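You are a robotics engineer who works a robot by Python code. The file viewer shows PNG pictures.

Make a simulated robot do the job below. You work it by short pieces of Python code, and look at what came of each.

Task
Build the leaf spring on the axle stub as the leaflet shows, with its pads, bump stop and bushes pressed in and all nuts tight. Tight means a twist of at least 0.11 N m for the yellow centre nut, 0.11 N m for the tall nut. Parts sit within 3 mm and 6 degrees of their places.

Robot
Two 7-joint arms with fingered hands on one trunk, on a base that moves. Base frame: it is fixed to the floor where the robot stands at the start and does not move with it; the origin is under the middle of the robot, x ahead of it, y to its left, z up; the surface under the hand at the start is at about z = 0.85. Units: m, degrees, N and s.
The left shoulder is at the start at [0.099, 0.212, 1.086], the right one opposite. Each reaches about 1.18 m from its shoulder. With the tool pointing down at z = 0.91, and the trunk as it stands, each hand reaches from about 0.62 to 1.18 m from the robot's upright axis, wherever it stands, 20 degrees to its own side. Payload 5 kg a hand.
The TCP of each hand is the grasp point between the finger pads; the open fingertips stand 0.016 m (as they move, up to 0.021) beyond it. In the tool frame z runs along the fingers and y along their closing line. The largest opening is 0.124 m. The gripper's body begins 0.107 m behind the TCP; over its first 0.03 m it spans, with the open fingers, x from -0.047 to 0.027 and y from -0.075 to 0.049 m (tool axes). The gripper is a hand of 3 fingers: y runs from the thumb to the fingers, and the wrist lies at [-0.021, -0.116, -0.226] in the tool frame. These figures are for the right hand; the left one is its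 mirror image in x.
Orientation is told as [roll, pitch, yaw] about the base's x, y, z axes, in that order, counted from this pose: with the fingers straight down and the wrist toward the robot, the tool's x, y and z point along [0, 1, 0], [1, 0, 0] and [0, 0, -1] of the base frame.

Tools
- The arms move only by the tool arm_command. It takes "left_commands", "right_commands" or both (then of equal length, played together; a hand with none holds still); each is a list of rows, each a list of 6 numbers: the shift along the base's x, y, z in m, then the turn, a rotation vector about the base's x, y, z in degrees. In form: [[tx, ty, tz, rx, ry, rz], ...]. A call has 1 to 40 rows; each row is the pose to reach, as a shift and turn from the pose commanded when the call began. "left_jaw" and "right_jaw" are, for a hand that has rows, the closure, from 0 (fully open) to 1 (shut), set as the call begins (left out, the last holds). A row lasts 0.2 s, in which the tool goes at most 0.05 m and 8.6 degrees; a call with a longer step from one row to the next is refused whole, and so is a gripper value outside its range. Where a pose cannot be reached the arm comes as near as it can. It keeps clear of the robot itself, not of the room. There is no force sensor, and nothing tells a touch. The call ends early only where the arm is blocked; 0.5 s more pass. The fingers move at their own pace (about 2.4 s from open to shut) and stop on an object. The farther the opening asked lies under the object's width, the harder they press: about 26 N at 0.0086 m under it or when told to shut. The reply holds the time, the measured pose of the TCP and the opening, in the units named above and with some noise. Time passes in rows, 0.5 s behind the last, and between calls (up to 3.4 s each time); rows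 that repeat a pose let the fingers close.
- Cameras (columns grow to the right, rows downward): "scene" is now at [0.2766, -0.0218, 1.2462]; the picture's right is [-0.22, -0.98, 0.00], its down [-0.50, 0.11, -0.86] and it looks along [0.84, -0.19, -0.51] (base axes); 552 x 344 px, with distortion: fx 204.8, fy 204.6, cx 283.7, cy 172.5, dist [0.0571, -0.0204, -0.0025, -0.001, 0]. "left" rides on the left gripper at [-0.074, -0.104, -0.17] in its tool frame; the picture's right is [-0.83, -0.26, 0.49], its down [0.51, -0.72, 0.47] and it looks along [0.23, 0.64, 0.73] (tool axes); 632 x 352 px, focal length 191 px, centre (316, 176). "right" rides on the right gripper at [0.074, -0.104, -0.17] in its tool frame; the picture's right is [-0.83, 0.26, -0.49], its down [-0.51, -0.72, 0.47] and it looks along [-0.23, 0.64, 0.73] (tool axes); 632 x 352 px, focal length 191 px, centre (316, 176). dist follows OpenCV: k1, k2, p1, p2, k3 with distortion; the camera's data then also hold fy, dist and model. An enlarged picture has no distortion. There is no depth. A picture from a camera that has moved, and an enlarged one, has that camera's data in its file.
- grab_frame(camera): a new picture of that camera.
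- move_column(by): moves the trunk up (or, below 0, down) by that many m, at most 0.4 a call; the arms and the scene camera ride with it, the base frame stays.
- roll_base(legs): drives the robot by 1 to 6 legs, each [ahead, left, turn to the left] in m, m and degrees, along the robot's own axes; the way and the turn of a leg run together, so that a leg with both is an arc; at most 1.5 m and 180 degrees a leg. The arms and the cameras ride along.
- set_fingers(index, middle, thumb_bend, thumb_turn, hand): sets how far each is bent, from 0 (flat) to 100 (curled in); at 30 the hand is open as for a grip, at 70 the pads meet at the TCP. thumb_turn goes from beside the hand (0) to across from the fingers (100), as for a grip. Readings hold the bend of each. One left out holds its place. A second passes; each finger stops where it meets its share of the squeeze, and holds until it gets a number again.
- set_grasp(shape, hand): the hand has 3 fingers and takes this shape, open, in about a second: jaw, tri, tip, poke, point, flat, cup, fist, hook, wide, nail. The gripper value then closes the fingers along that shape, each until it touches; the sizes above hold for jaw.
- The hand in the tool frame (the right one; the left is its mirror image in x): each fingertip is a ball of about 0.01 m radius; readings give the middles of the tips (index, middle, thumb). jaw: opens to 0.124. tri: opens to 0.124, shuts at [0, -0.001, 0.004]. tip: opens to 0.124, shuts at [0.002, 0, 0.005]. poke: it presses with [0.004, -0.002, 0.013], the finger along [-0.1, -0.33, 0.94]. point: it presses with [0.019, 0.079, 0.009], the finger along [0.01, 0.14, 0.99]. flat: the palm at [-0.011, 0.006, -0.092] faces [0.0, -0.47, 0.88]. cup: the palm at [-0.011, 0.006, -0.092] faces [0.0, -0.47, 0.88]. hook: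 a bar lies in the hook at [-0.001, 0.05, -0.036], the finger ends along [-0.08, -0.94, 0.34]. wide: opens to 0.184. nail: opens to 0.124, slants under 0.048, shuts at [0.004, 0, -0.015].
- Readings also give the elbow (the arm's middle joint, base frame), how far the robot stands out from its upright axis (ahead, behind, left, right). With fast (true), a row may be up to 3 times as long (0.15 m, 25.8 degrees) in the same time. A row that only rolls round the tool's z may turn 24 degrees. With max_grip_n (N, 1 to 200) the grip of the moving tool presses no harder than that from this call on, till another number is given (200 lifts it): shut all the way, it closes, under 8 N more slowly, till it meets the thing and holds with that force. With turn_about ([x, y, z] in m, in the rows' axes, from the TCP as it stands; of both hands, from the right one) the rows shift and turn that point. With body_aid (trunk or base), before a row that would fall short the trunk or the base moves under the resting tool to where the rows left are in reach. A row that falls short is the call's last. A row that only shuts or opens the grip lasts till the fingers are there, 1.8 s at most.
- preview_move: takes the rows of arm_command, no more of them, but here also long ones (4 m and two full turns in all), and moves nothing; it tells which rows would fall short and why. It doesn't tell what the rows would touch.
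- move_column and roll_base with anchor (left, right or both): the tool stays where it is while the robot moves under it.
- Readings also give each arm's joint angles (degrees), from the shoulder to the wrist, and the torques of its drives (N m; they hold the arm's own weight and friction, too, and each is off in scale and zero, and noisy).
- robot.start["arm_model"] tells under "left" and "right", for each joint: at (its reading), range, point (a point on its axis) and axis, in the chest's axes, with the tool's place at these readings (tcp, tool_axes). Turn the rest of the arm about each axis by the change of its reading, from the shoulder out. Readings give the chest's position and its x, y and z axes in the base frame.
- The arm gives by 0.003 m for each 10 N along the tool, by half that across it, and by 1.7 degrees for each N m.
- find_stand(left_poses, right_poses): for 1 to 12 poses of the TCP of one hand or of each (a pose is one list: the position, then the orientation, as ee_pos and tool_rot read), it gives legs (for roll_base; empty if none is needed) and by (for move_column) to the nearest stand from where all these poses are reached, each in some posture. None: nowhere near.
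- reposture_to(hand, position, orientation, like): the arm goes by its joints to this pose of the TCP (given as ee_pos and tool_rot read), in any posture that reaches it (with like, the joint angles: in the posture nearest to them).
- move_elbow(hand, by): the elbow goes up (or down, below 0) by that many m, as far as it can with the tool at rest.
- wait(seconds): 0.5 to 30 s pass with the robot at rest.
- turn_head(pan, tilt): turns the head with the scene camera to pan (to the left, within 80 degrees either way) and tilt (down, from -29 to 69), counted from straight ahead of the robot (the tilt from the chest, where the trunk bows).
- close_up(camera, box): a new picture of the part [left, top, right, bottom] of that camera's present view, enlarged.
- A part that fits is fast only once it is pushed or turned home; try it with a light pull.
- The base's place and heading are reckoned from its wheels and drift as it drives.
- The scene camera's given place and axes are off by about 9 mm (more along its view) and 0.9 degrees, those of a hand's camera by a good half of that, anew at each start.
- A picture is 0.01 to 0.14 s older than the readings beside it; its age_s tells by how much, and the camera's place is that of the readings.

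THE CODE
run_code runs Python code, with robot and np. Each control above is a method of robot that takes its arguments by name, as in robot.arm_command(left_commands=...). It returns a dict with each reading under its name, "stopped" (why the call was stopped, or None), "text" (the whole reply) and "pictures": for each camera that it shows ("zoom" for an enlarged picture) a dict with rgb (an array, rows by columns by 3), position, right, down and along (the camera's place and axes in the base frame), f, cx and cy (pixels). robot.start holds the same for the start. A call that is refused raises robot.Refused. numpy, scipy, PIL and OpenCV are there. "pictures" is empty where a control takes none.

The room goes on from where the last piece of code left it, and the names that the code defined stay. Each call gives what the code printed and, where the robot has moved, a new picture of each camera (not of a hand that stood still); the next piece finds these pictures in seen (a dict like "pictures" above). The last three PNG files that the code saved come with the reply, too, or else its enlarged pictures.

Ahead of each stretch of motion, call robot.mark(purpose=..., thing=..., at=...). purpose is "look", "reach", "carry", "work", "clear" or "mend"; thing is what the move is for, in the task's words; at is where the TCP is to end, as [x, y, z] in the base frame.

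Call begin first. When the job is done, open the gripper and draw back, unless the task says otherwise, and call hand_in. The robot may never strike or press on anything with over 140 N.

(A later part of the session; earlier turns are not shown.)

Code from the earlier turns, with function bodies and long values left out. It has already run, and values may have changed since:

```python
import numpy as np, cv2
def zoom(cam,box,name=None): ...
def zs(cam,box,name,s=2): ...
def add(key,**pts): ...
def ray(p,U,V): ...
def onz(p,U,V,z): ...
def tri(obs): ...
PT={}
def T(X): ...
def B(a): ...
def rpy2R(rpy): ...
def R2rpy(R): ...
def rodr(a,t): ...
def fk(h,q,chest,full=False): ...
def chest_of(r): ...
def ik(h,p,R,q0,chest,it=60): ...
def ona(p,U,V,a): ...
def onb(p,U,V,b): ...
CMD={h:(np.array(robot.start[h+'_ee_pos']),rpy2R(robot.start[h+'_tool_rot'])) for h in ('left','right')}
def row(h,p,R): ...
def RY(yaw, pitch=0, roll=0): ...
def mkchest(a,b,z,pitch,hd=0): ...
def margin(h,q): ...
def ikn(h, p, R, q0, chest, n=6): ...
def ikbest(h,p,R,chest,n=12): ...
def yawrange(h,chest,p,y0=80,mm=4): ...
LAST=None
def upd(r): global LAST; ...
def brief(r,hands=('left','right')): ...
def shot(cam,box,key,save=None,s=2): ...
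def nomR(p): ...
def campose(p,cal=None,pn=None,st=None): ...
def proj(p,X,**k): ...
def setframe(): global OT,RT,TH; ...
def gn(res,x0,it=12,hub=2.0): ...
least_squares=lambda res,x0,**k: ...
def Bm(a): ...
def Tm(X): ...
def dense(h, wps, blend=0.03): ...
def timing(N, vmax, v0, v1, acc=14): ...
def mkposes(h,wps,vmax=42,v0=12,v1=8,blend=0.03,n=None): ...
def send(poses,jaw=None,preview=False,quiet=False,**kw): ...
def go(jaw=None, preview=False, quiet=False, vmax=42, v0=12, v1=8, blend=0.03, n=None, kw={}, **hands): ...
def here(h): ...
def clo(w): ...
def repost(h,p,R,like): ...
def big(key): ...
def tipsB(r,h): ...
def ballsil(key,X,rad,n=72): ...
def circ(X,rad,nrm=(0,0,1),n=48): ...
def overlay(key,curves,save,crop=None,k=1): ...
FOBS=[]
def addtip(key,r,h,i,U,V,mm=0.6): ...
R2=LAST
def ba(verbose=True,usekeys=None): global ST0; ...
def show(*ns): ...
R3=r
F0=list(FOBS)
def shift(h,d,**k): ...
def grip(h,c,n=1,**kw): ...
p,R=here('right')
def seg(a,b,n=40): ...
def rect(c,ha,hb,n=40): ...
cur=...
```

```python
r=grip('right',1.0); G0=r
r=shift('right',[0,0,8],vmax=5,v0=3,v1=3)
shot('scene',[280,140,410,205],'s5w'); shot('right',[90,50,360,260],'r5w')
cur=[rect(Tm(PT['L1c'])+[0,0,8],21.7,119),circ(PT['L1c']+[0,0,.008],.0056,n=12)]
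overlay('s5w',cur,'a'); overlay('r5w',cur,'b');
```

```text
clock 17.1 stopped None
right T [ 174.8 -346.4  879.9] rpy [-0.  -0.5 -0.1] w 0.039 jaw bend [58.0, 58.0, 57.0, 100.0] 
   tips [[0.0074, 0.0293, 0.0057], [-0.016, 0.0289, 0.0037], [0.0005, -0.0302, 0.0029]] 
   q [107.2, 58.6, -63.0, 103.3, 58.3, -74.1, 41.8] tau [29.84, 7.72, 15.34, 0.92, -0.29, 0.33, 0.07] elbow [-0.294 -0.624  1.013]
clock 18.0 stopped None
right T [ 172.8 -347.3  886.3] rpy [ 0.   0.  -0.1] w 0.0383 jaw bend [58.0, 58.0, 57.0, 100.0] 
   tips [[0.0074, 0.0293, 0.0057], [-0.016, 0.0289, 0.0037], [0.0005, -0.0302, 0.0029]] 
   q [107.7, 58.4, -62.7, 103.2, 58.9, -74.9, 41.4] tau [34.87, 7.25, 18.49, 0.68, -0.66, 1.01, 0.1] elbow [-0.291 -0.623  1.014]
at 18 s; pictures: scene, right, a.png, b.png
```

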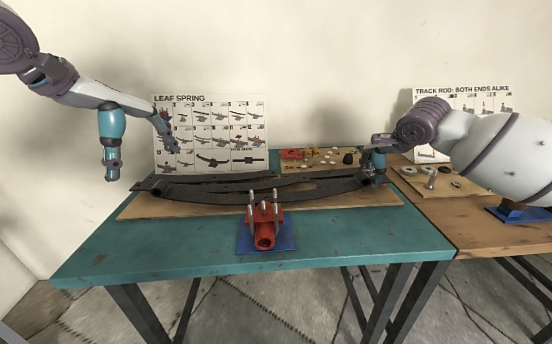

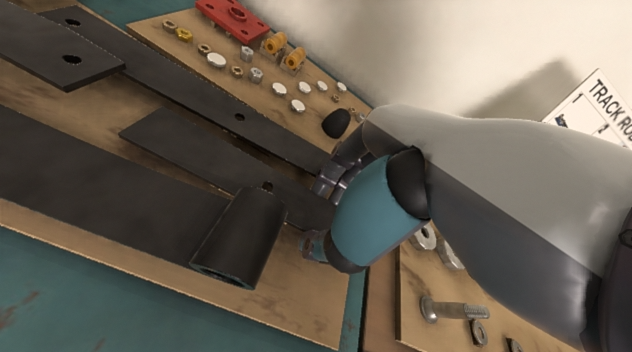

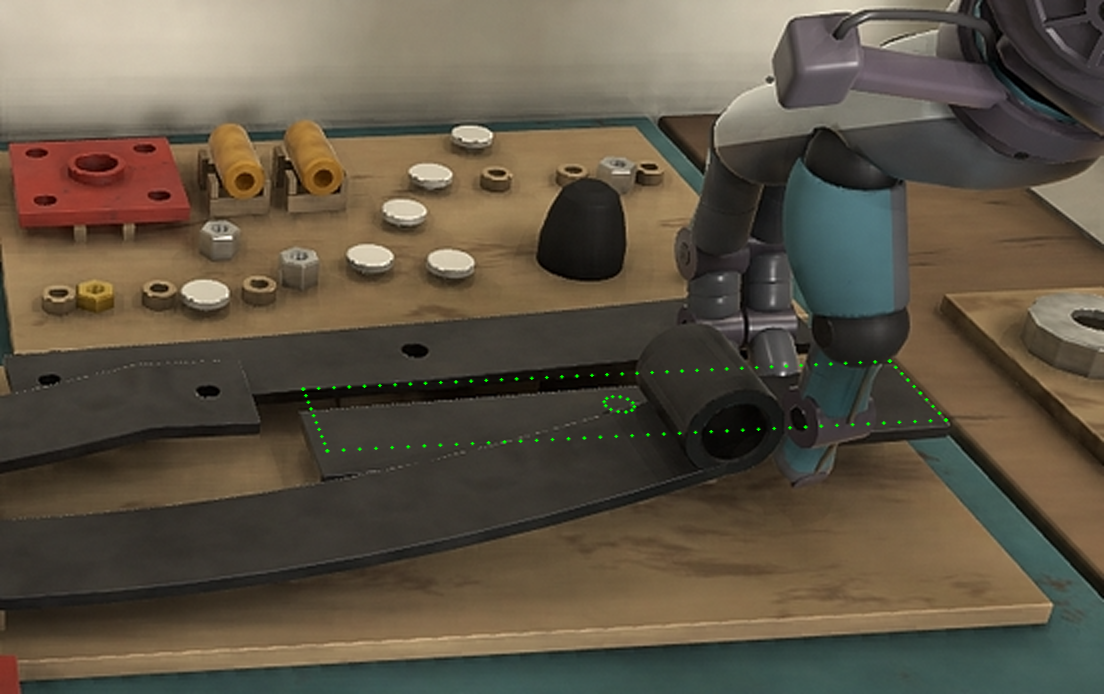

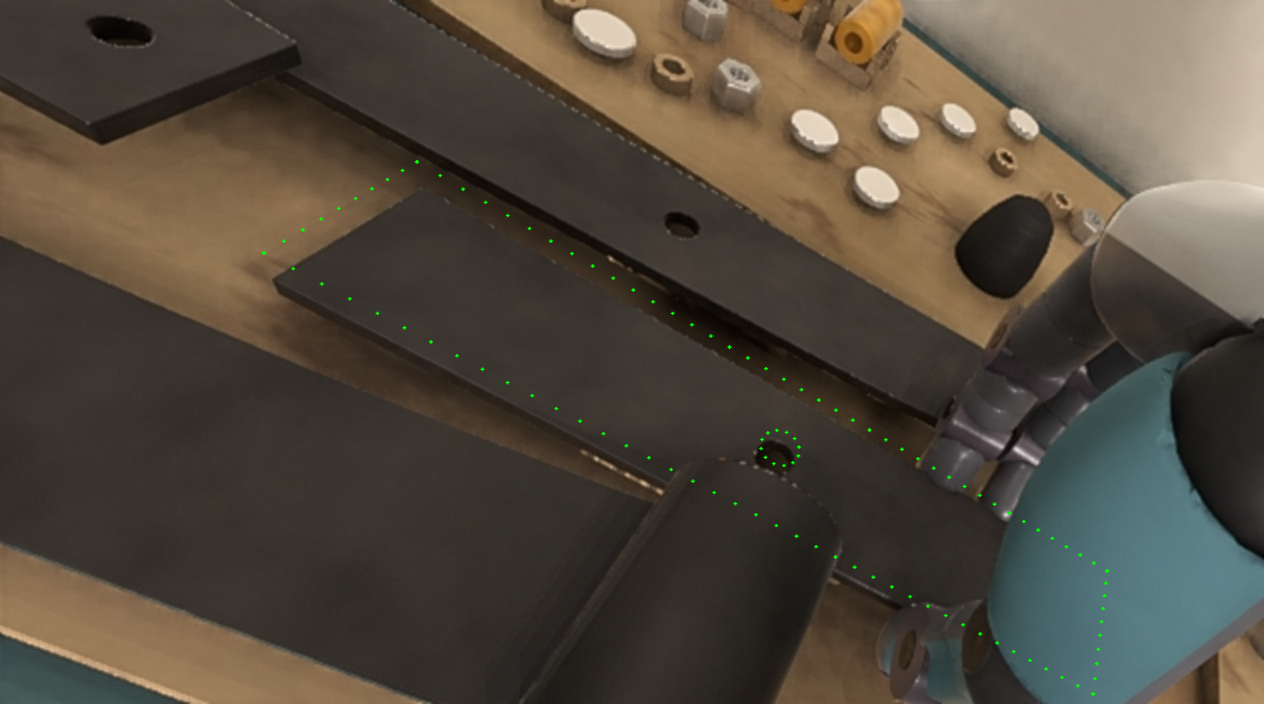

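```python
robot.mark(purpose='carry',thing='shortest leaf',at=list(Bm([0,-58,917])))
r=shift('right',[0,0,7],vmax=4,v0=3,v1=3)
shot('scene',[280,140,410,205],'s6w'); shot('right',[90,50,360,260],'r6w')
cur=[rect(Tm(PT['L1c'])+[0,0,15],21.7,119),circ(PT['L1c']+[0,0,.015],.0056,n=12)]
overlay('s6w',cur,'a'); overlay('r6w',cur,'b');
```

```text
clock 18.7 stopped None
right T [ 173.9 -347.7  893.6] rpy [-0.2 -0.1  0.1] w 0.0382 jaw bend [58.0, 58.0, 57.0, 100.0] 
   tips [[0.0074, 0.0293, 0.0057], [-0.016, 0.0289, 0.0037], [0.0005, -0.0302, 0.0029]] 
   q [108.9, 58.4, -63.4, 103.0, 59.5, -75.3, 41.4] tau [34.74, 6.8, 19.64, 1.61, -1.04, 1.22, 0.25] elbow [-0.29  -0.624  1.021]
at 19 s; pictures: scene, right, a.png, b.png
```

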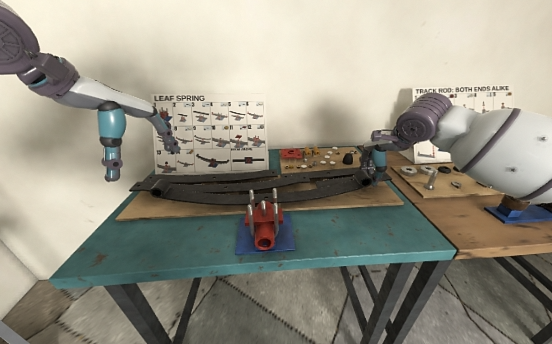

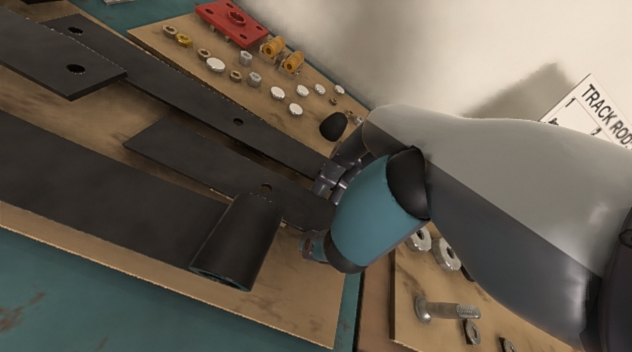

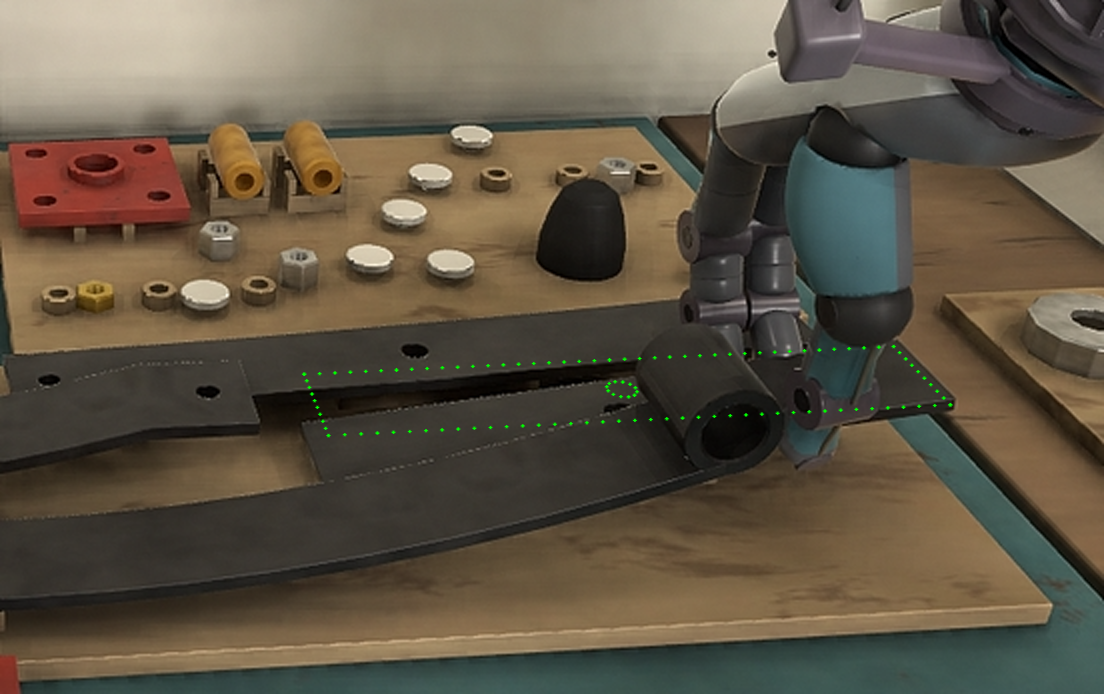

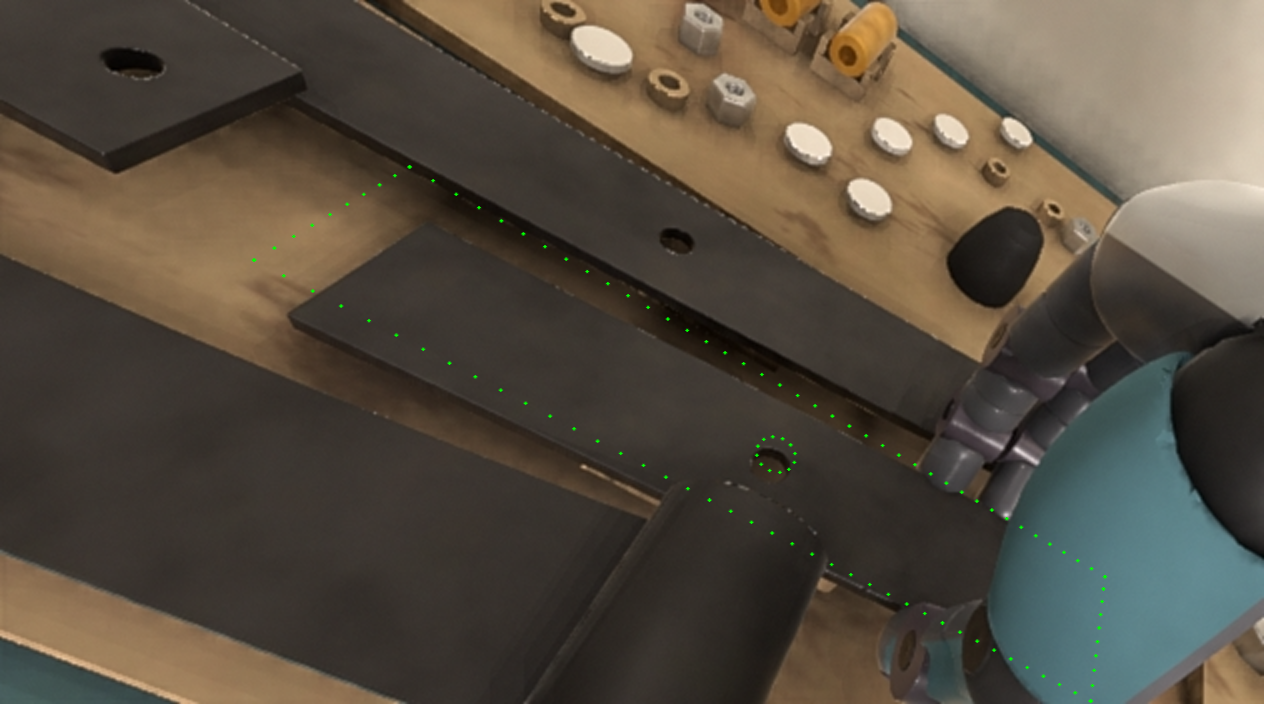

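```python
print('block',ona('r6w',581,466,.1555),ona('r6w',833,590,.1555),ona('s4',397,529,.1555),ona('r1_tray',690,518,.1555), ona('s1_stub',686,202,.091), ona('s1_stub',686,220,.091))
show('EyeR','EyeL','L5c')
R4=G0
def toolpt(obs,r,h):
    X,e=tri(obs); return np.round((X-np.array(r[h+'_ee_pos']))@rpy2R(r[h+'_tool_rot'])*1000,1),e
print('thumb distal cap',toolpt([('s3_hand',629,318),('r3',651,505)],R3,'right'))
print('thumb prox cap',toolpt([('s3_hand',656,208),('r3',738,478)],R3,'right'))
print('index distal cap',toolpt([('s3_hand',480,217),('r3',713,187)],R3,'right'))
print('index mid cap',toolpt([('s3_hand',480,127),('r3',769,110)],R3,'right'))
print(R3['right_fingertips'])
print('open: thumb distal',toolpt([('s2_hand',619,475),('r2_thumb',599,325)],R2,'right'),'prox',toolpt([('s2_hand',611,304),('r2_thumb',826,55)],R2,'right'),'index distal',toolpt([('s2_hand',378,358),('r2_fing',442,350)],R2,'right'),'mid',toolpt([('s2_hand',402,271),('r2_fing',550,245)],R2,'right'))
shot('scene',[345,150,405,200],'s6','a'); shot('right',[200,140,340,290],'r6','b')
```

```text
block [ 0.1555 -0.2457  0.8723] [ 0.1555 -0.3231  0.8759] [ 0.1555 -0.322   0.862 ] [ 0.1555 -0.3279  0.8677] [ 0.091  -0.0453  0.8694] [ 0.091  -0.0452  0.8616]
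EyeR [90.3, -288.3, 929.8]; EyeL [90.7, 281.3, 929.7]; L5c [111.6, -3.4, 877.3]
thumb distal cap (array([ 12.2, -44.6, -20.2]), [np.float64(0.03), np.float64(0.03)])
thumb prox cap (array([ 15.1, -48.9, -58.9]), [np.float64(0.08), np.float64(0.08)])
index distal cap (array([18.6, 47.4, -9.2]), [np.float64(0.7), np.float64(0.7)])
index mid cap (array([ 22.1,  51.8, -40.4]), [np.float64(0.06), np.float64(0.06)])
[[0.008, 0.0327, 0.0044], [-0.0144, 0.0343, 0.0047], [0.0008, -0.0354, 0.0035]]
open: thumb distal (array([ 13.5, -64.3, -21.5]), [np.float64(0.08), np.float64(0.08)]) prox (array([ 19.5, -51.7, -62.1]), [np.float64(0.05), np.float64(0.05)]) index distal (array([ 19.4,  65.7, -13.3]), [np.float64(0.24), np.float64(0.24)]) mid (array([ 22.5,  54.7, -43.1]), [np.float64(0.02), np.float64(0.02)])
at 19 s; pictures: a.png, b.png
```

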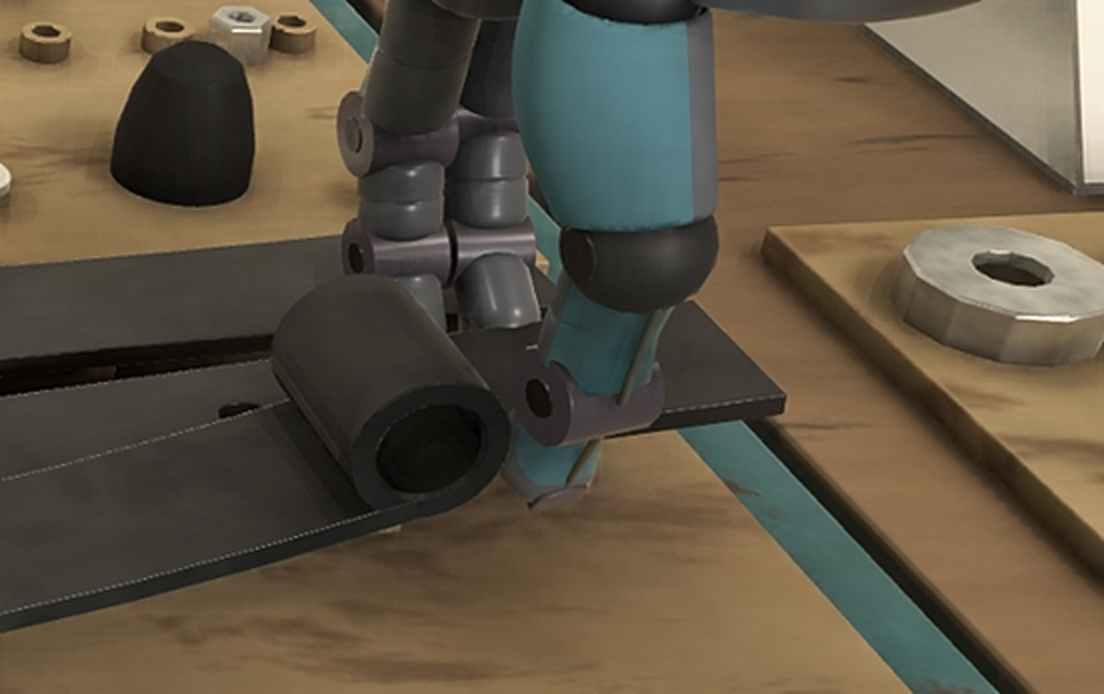

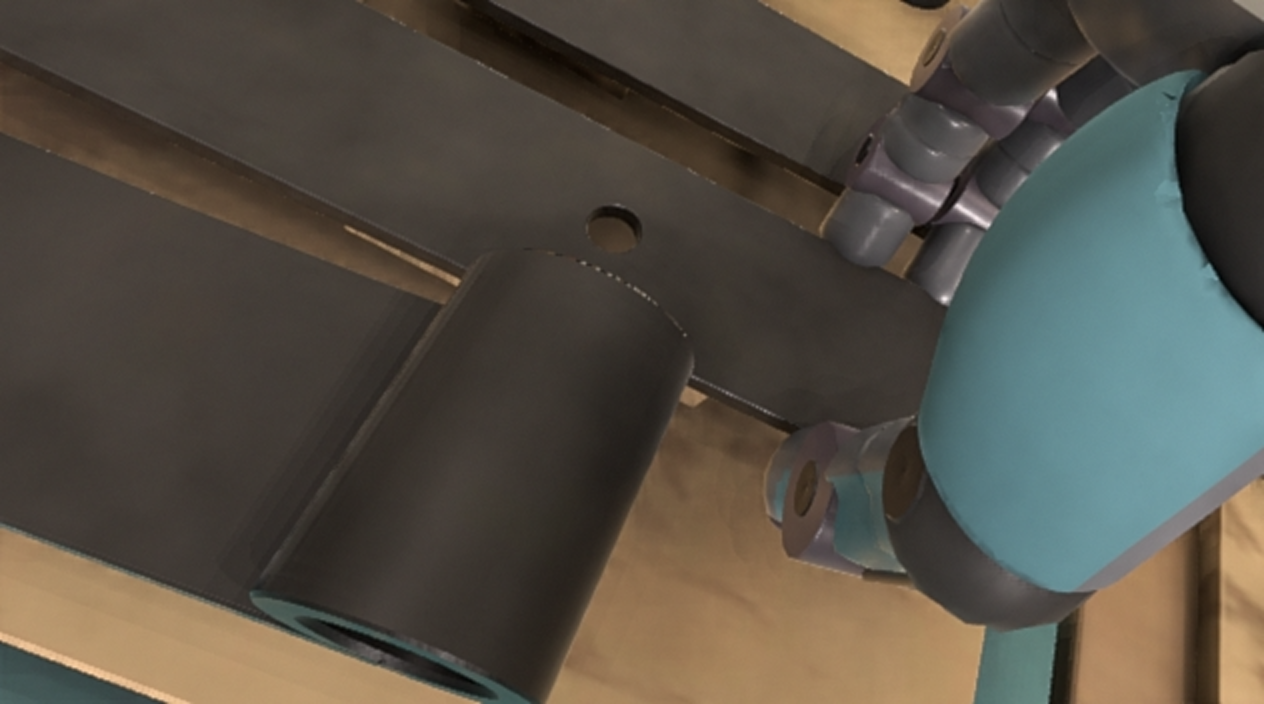

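```python
h0=Tm(onz('r6',614,228,0.8812)); print('hole',h0)
p,R=here('right')
d=np.array([170.5-h0[0],-324-h0[1]]); print(d)
robot.mark(purpose='mend',thing='shortest leaf: slide its middle clear of the eye',at=list(Bm([p[0]+d[0],p[1]+d[1],881])))
r=go(right=[([p[0],p[1]-3,885],R),([p[0]+d[0],p[1]+d[1],881],R)],vmax=9,v0=4,v1=3,blend=0.004)
shot('scene',[280,140,420,210],'s7w'); shot('right',[120,70,360,280],'r7w')
c=np.array([170.5,-324,877.5]); cur=[rect(c,21.7,119),circ(Bm(c),.0056,n=12)]
overlay('s7w',cur,'a'); overlay('r7w',cur,'b');
```

```text
hole [ 179.0146 -288.9777  881.2   ]
[ -8.5146 -35.0223]
clock 20.1 stopped None
right T [ 165.9 -382.6  882.1] rpy [0.1 0.  0. ] w 0.0382 jaw bend [58.0, 58.0, 57.0, 100.0] 
   tips [[0.0074, 0.0293, 0.0057], [-0.016, 0.0289, 0.0037], [0.0005, -0.0302, 0.0029]] 
   q [106.8, 61.8, -62.4, 102.8, 60.8, -72.5, 38.6] tau [34.21, 7.77, 19.08, 1.13, -0.62, 1.27, -0.01] elbow [-0.312 -0.636  1.019]
at 20 s; pictures: scene, right, a.png, b.png
```

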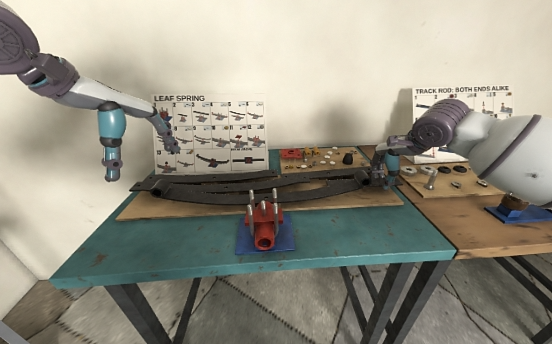

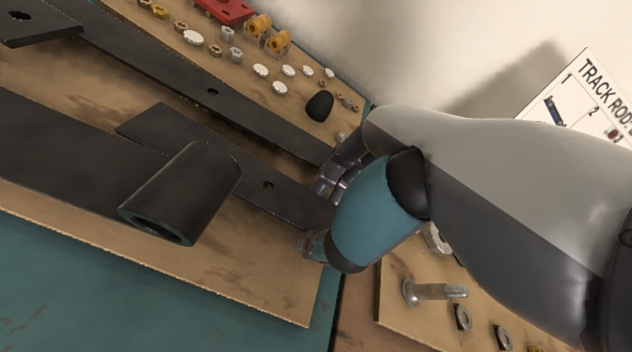

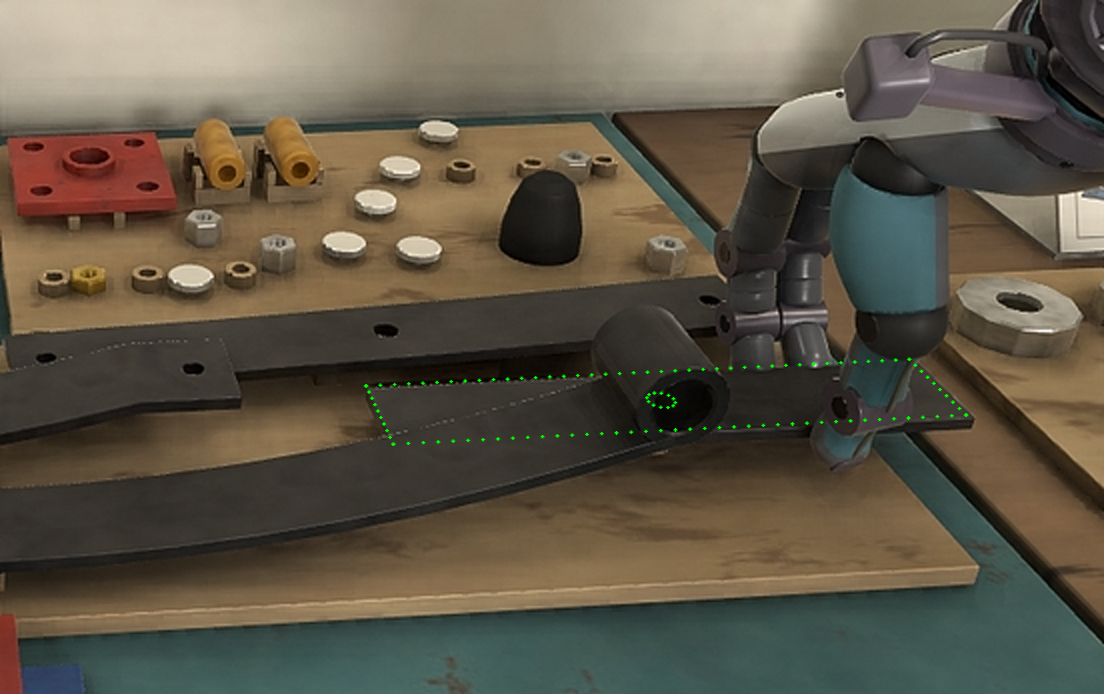

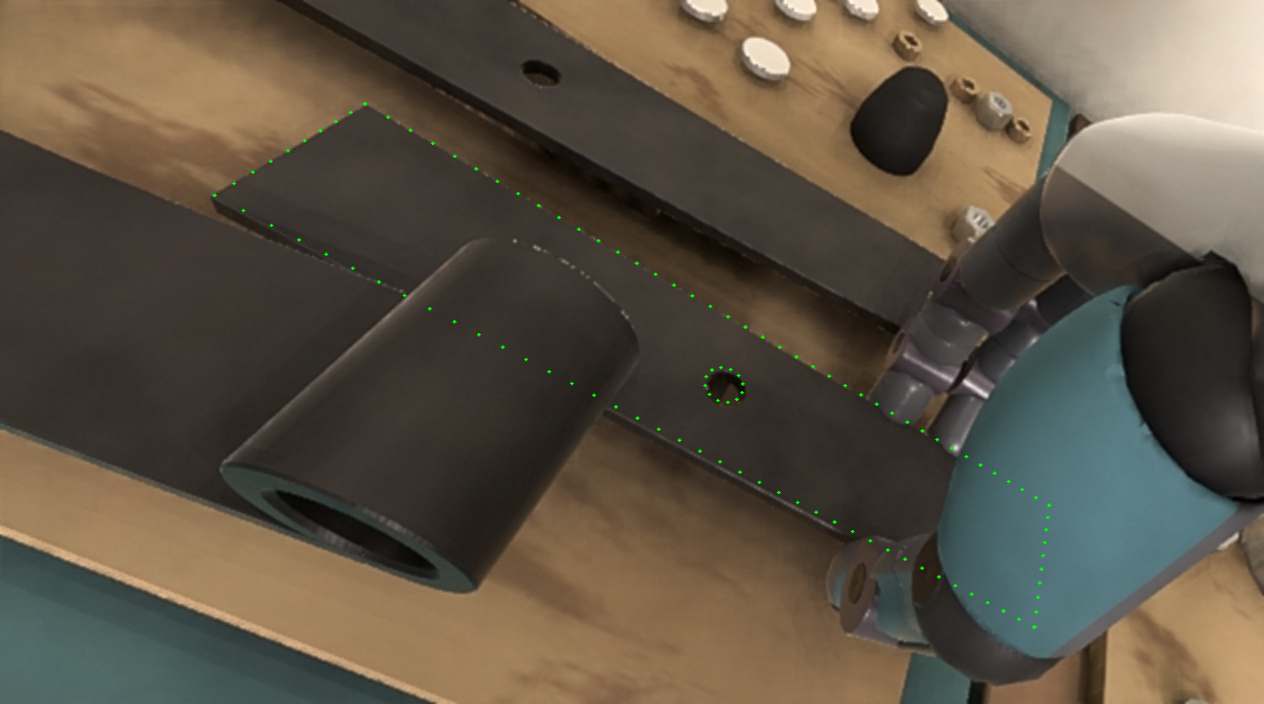

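```python
R7=LAST; tp=tipsB(R7,'right')
shot('right',[250,160,355,270],'r7'); shot('scene',[350,150,410,200],'s7')
cur=[rect(c,21.7,119,80),circ(Bm(c),.0056,n=12)]
overlay('r7',cur+[ballsil('r7',x,rr,24) for x,rr in zip(tp,(.0096,.0096,.011))],'a'); overlay('s7',cur+[ballsil('s7',x,rr,24) for x,rr in zip(tp,(.0096,.0096,.011))],'b');
```

```text
at 20 s; pictures: a.png, b.png
```

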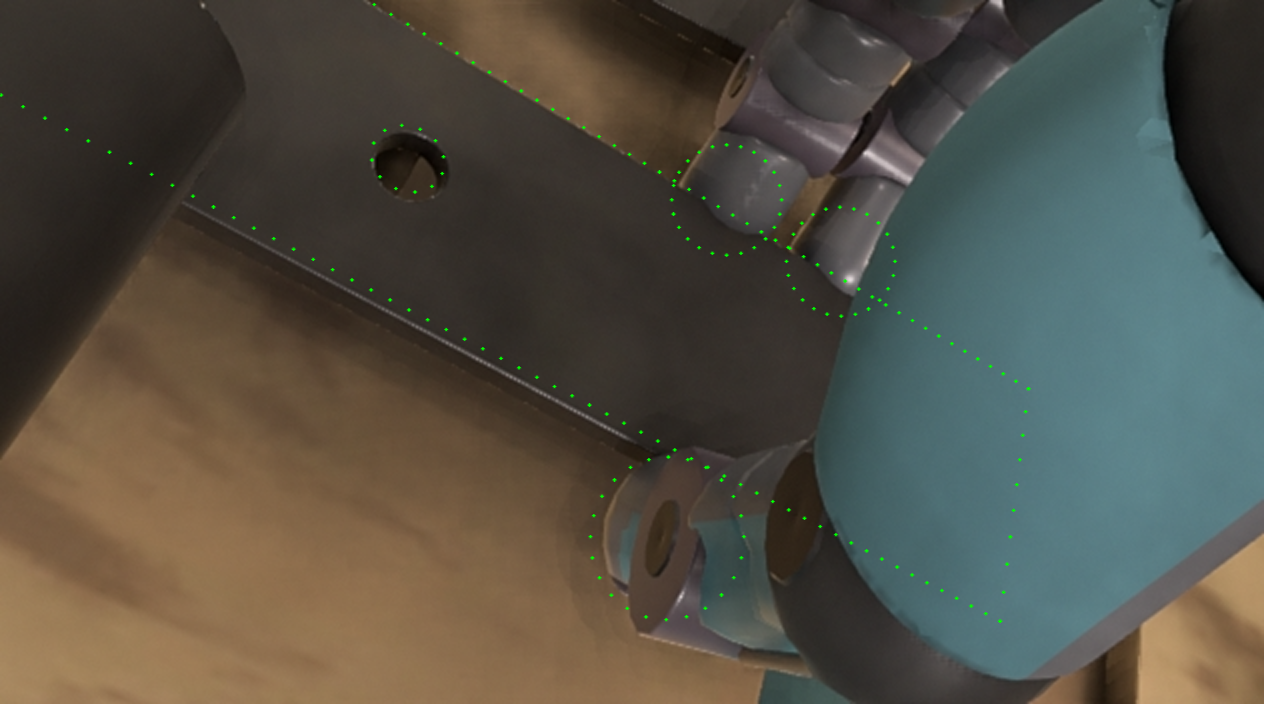

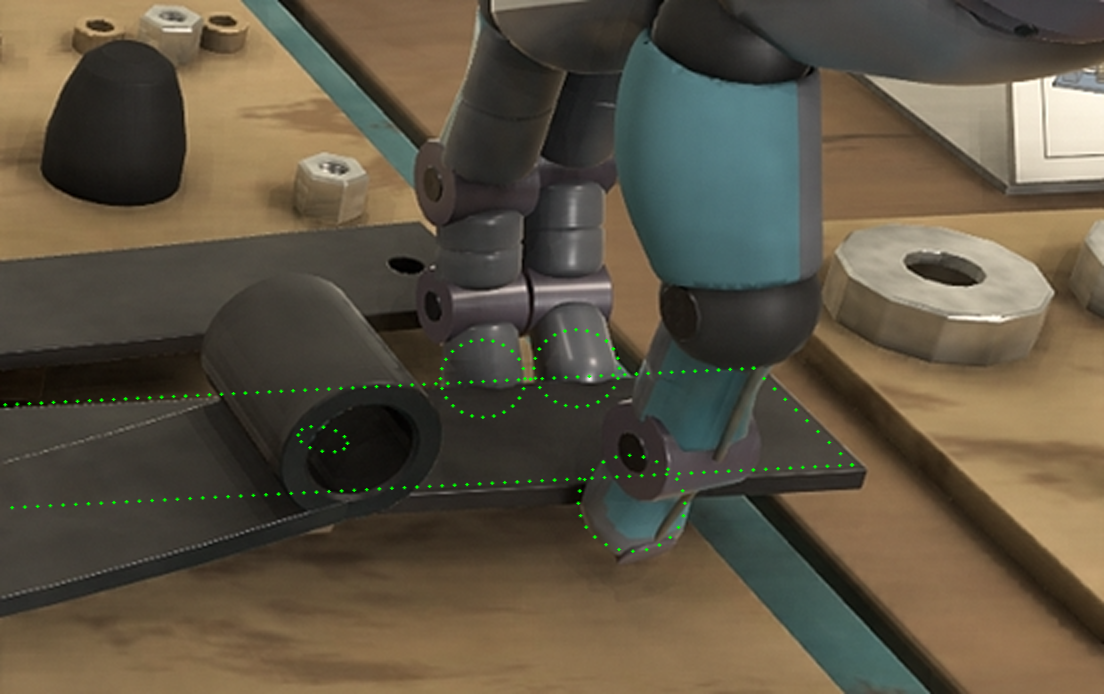

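```python
print(Tm(onz('r7',402,190,.872)),Tm(onz('r7',420,157,.872)),'hole',Tm(onz('r7',411,166,.8775)),'corner',Tm(onz('s7',330,532,.8573)),Tm(onz('r6',700,404,.8573)),Tm(onz('r6',345,231,.8573)))
print('edges',[Tm(onz('r7',*uv,.8775)).round(1) for uv in [(185,203),(630,440),(380,7),(680,187)]],Tm(onz('r7w',214,197,.8775)),Tm(onz('r7w',365,104,.8775)))
print('eye',[Tm(onz('r7w',*uv,.930)).round(1) for uv in [(637,345),(477,585)]])
```

```text
[ 168.3528 -325.8071  872.    ] [ 175.0724 -325.7478  872.    ] hole [ 169.5597 -324.9115  877.5   ] corner [ 160.4677 -325.4601  857.3   ] [ 163.1389 -327.2623  857.3   ] [ 161.1651 -242.3607  857.3   ]
edges [array([ 147.4, -301.1,  877.5]), array([ 146.9, -372.5,  877.5]), array([ 192.4, -308.4,  877.5]), array([ 191.7, -366. ,  877.5])] [ 148.3914 -205.2178  877.5   ] [ 192.0986 -205.0494  877.5   ]
eye [array([ 137. , -303.6,  930. ]), array([  90., -305.,  930.])]
at 20 s; pictures: none, as the robot has not moved
```

```python
print('tube',tri([('s1_stub',546,546),('s_stub',477,546)]), ona('s1_stub',546,546,-.062),ona('s1_stub',546,489,-.062),ona('l3_stub',872,445,-.062))
r=shift('right',[2,5,-0.5],vmax=4,v0=3,v1=3,quiet=True)
r=grip('right',clo(48),quiet=True)
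p,R=here('right')
robot.mark(purpose='reach',thing='shortest leaf, at its middle',at=list(Bm([171.5,-316.4,877])))
r=go(right=[([170.5,p[1]+18,883],RY(0,0,3.5)),([171.5,-318,877],RY(0,0,7))],vmax=14,v0=6,v1=3,blend=0.008)
shot('right',[220,130,360,280],'r8','a'); shot('scene',[335,145,405,200],'s8','b')
```

```text
tube (array([0.6066, 0.0264, 0.8828]), [np.float64(0.16), np.float64(0.16)]) [-0.062   0.0001  0.8832] [-0.062  -0.0011  0.9041] [-0.062   0.0136  0.9041]
clock 23.6 stopped None
right T [ 170.2 -317.1  878.6] rpy [ 7.  -0.1 -0.2] w 0.0484 jaw bend [54.0, 54.0, 54.0, 100.0] 
   tips [[0.0079, 0.0341, 0.0048], [-0.0145, 0.0337, 0.0046], [-0.001, -0.0348, 0.0028]] 
   q [106.4, 58.4, -62.2, 103.8, 62.1, -70.8, 45.1] tau [33.17, 8.39, 18.09, 1.35, -0.63, 1.25, 0.04] elbow [-0.291 -0.623  1.007]
at 24 s; pictures: scene, right, a.png, b.png
```

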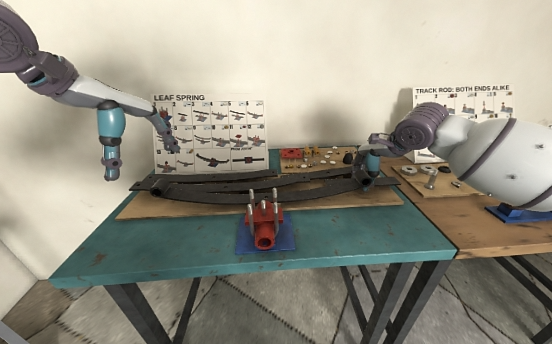

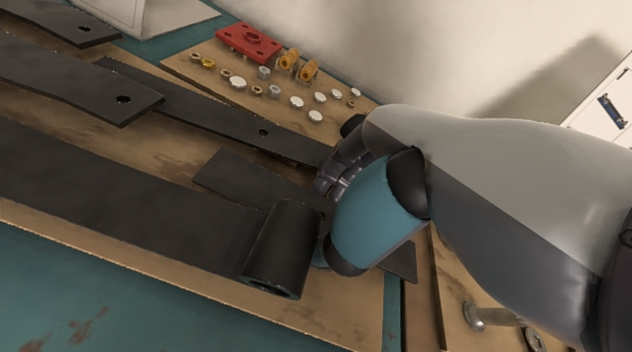

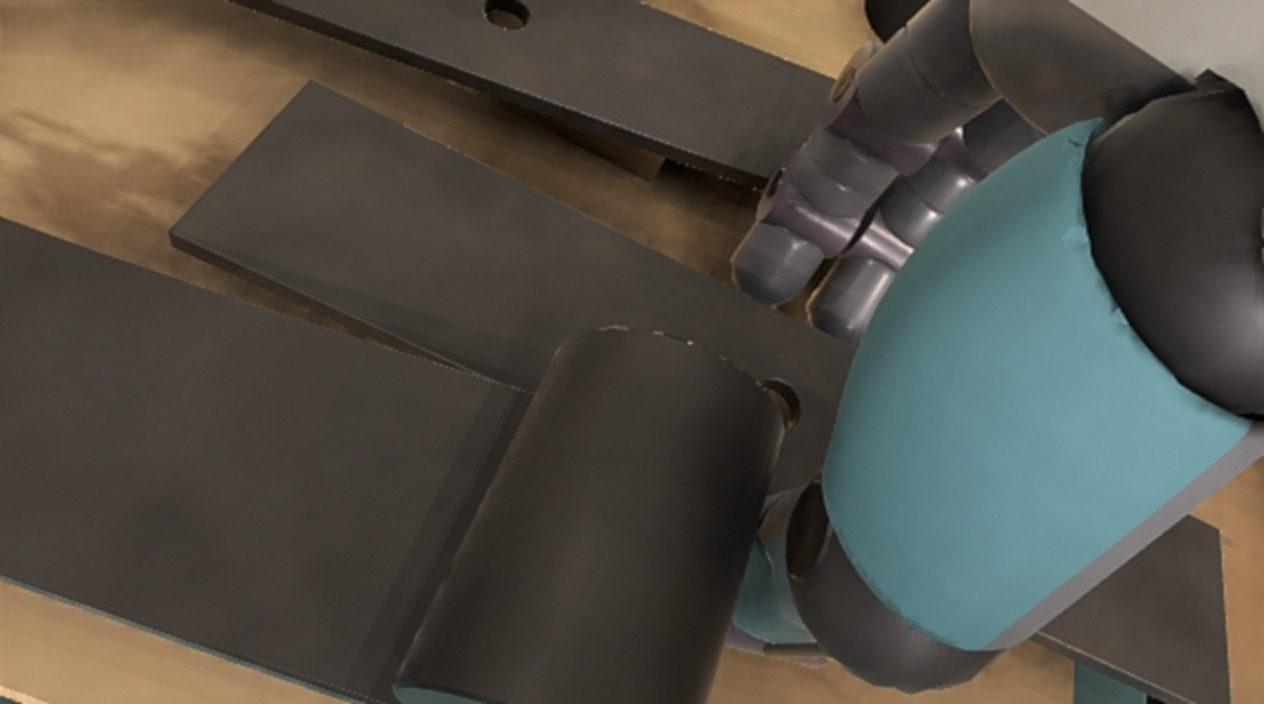

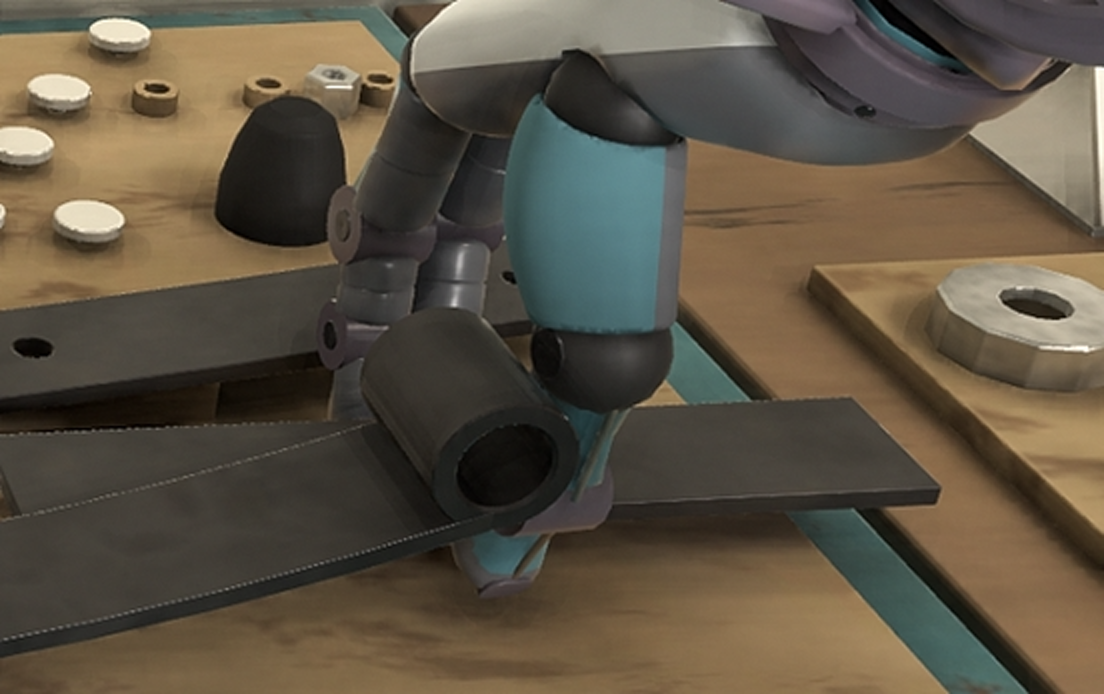

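```python
print('hole',Tm(onz('r8',774,406,.8775)),'corners',Tm(onz('r8',171,233,.8775)),Tm(onz('r8',311,81,.8775)),Tm(onz('r8',1220,530,.8775)),Tm(onz('s8',853,398,.8775)),Tm(onz('s8',940,488,.8775)))
print(Tm(tipsB(LAST,'right')),here('right')[0])
print('L2',Tm(onz('r8',507,13,.8775)),Tm(onz('s8',33,347,.8775)),Tm(onz('s8',520,277,.878)))
```

```text
hole [ 170.1417 -318.5218  877.5   ] corners [ 149.6077 -199.9599  877.5   ] [ 193.4424 -200.1723  877.5   ] [ 192.0072 -438.6611  877.5   ] [ 190.2834 -439.1062  877.5   ] [ 146.0453 -437.9891  877.5   ]
[[ 204.3589 -308.7492  874.8581]
 [ 203.8882 -331.0051  872.326 ]
 [ 135.4272 -317.594   875.6383]] [ 171.5 -318.   877. ]
L2 [ 237.8441 -224.2684  877.5   ] [ 237.0708 -224.1019  877.5   ] [ 263.2397 -377.2219  878.    ]
at 24 s; pictures: none, as the robot has not moved
```

```python
r=grip('right',1.0)
robot.mark(purpose='carry',thing='shortest leaf',at=list(Bm([0,4,917])))
p,R=here('right')
r=go(right=[(p+[1,-6,8],R),(p+[2,-10,22],R)],vmax=8,v0=3,v1=5,blend=0.004)
shot('right',[150,110,440,320],'r9'); shot('scene',[290,135,420,210],'s9')
c=np.array([172.3,-329,899.5]); cur=[rect(c,21.7,119),circ(Bm(c),.0056,n=12)]
overlay('s9',cur,'a'); overlay('r9',cur,'b');
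```

```text
clock 24.9 stopped None
right T [ 171.5 -316.   876.8] rpy [ 7.1  0.  -0.1] w 0.0374 jaw bend [59.0, 59.0, 57.0, 100.0] 
   tips [[0.0077, 0.0264, 0.0054], [-0.0145, 0.0272, 0.0052], [0.0002, -0.0319, 0.0028]] 
   q [106.3, 58.4, -62.2, 103.7, 62.3, -70.7, 45.0] tau [33.76, 8.27, 18.14, 0.42, -0.45, 0.92, 0.03] elbow [-0.291 -0.623  1.007]
clock 26.1 stopped None
right T [ 174.7 -329.1  899.2] rpy [ 7.   0.  -0.1] w 0.0368 jaw bend [59.0, 59.0, 57.0, 100.0] 
   tips [[0.0077, 0.0264, 0.0054], [-0.0145, 0.0272, 0.0052], [0.0002, -0.0319, 0.0028]] 
   q [107.6, 58.7, -61.1, 102.8, 64.0, -72.1, 43.2] tau [36.59, 6.9, 19.02, 1.69, -0.58, 1.79, 0.0] elbow [-0.292 -0.627  1.013]
at 26 s; pictures: scene, right, a.png, b.png
```

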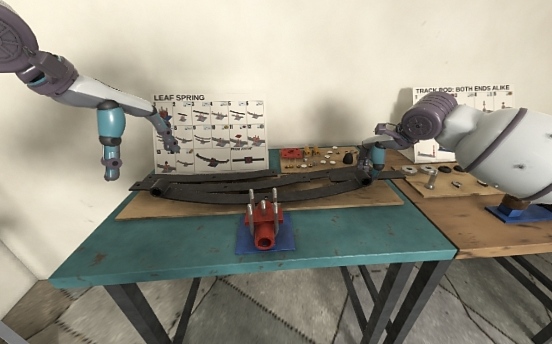

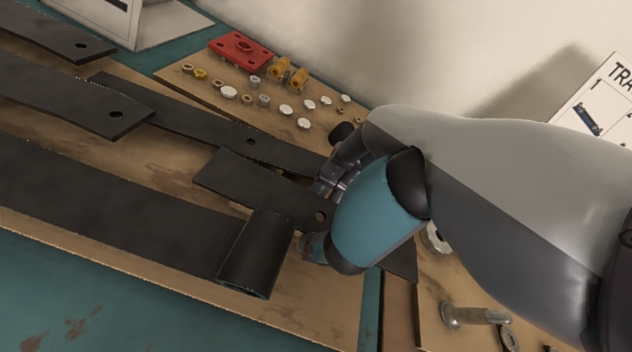

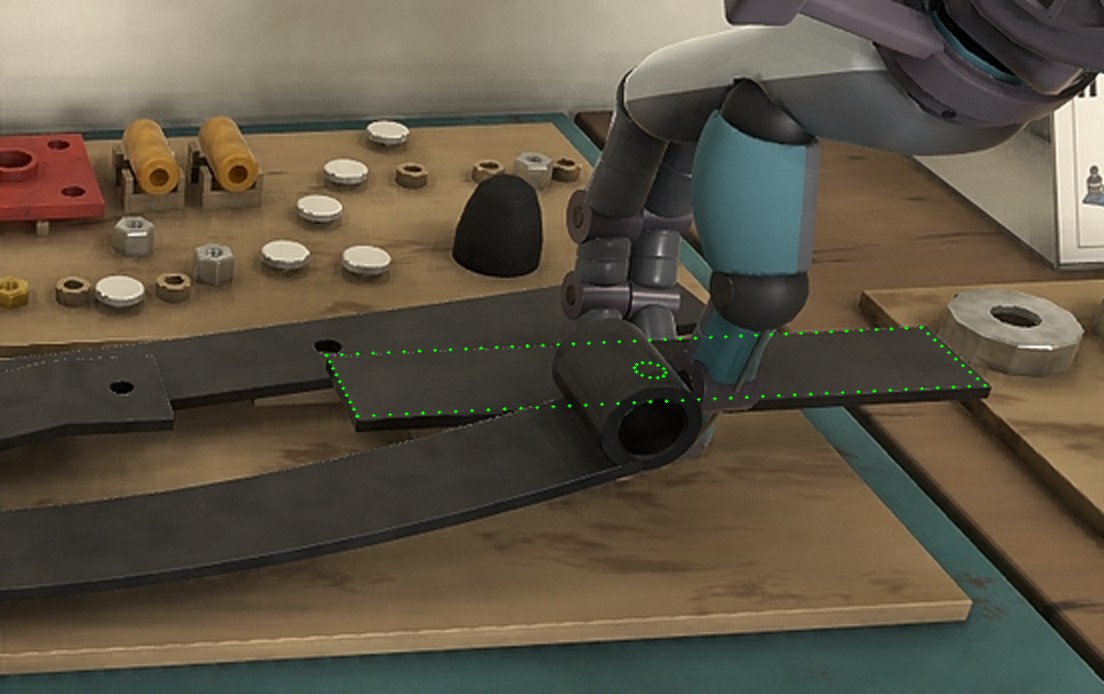

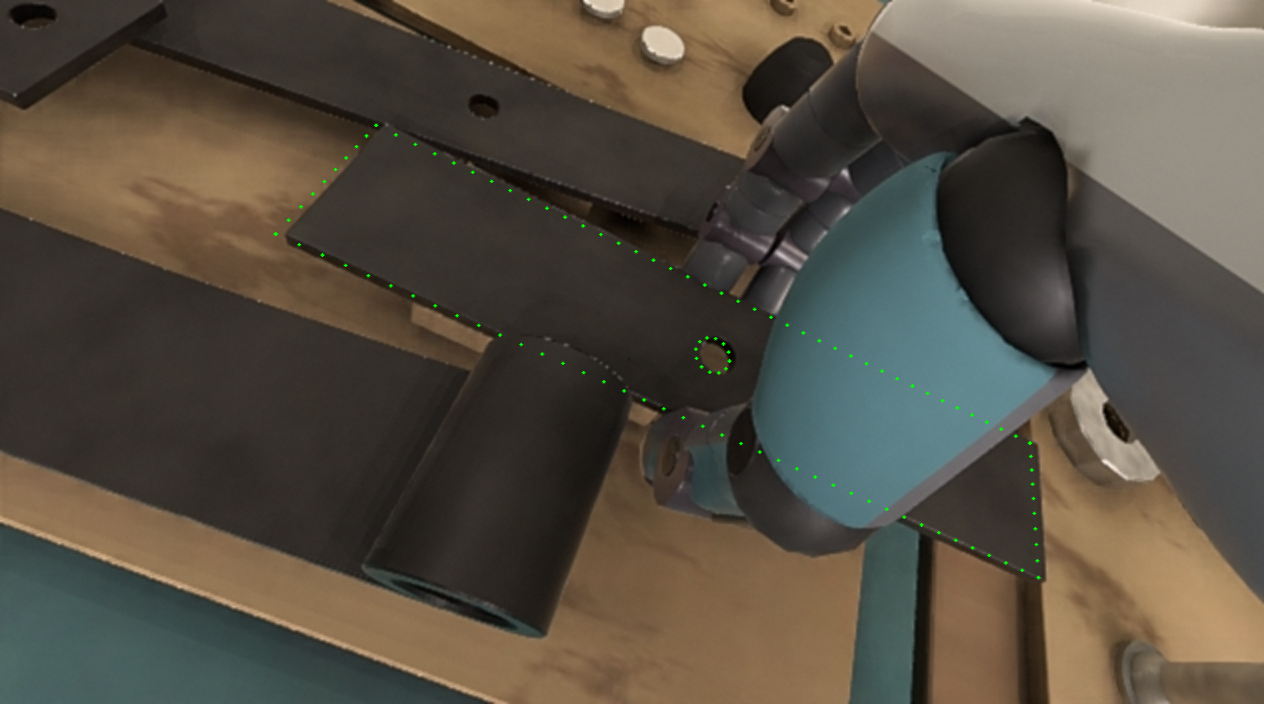

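```python
p,R=here('right')
r=go(right=[([p[0],p[1]-3,1005],R),([40,-50,1008],R),([0.7,2,1000],R),([0.7,2,982],R)],vmax=34,v0=8,v1=4,blend=0.025)
shot('right',[170,120,440,310],'r10','a'); shot('scene',[195,125,335,235],'s10','b'); shot('left',[400,20,600,200],'l10','c')
```

```text
clock 30.2 stopped None
right T [ -0.5   4.6 982.1] rpy [ 7.  -0.1 -0.1] w 0.0368 jaw bend [59.0, 59.0, 57.0, 100.0] 
   tips [[0.0073, 0.0255, 0.0052], [-0.0145, 0.0272, 0.0052], [0.0002, -0.0319, 0.0028]] 
   q [120.0, 32.0, -67.0, 124.8, 58.9, -101.1, 84.4] tau [35.91, 0.15, 16.81, -1.97, -1.82, 0.63, 0.1] elbow [-0.134 -0.458  1.051]
at 30 s; pictures: scene, right, a.png, b.png, c.png
```

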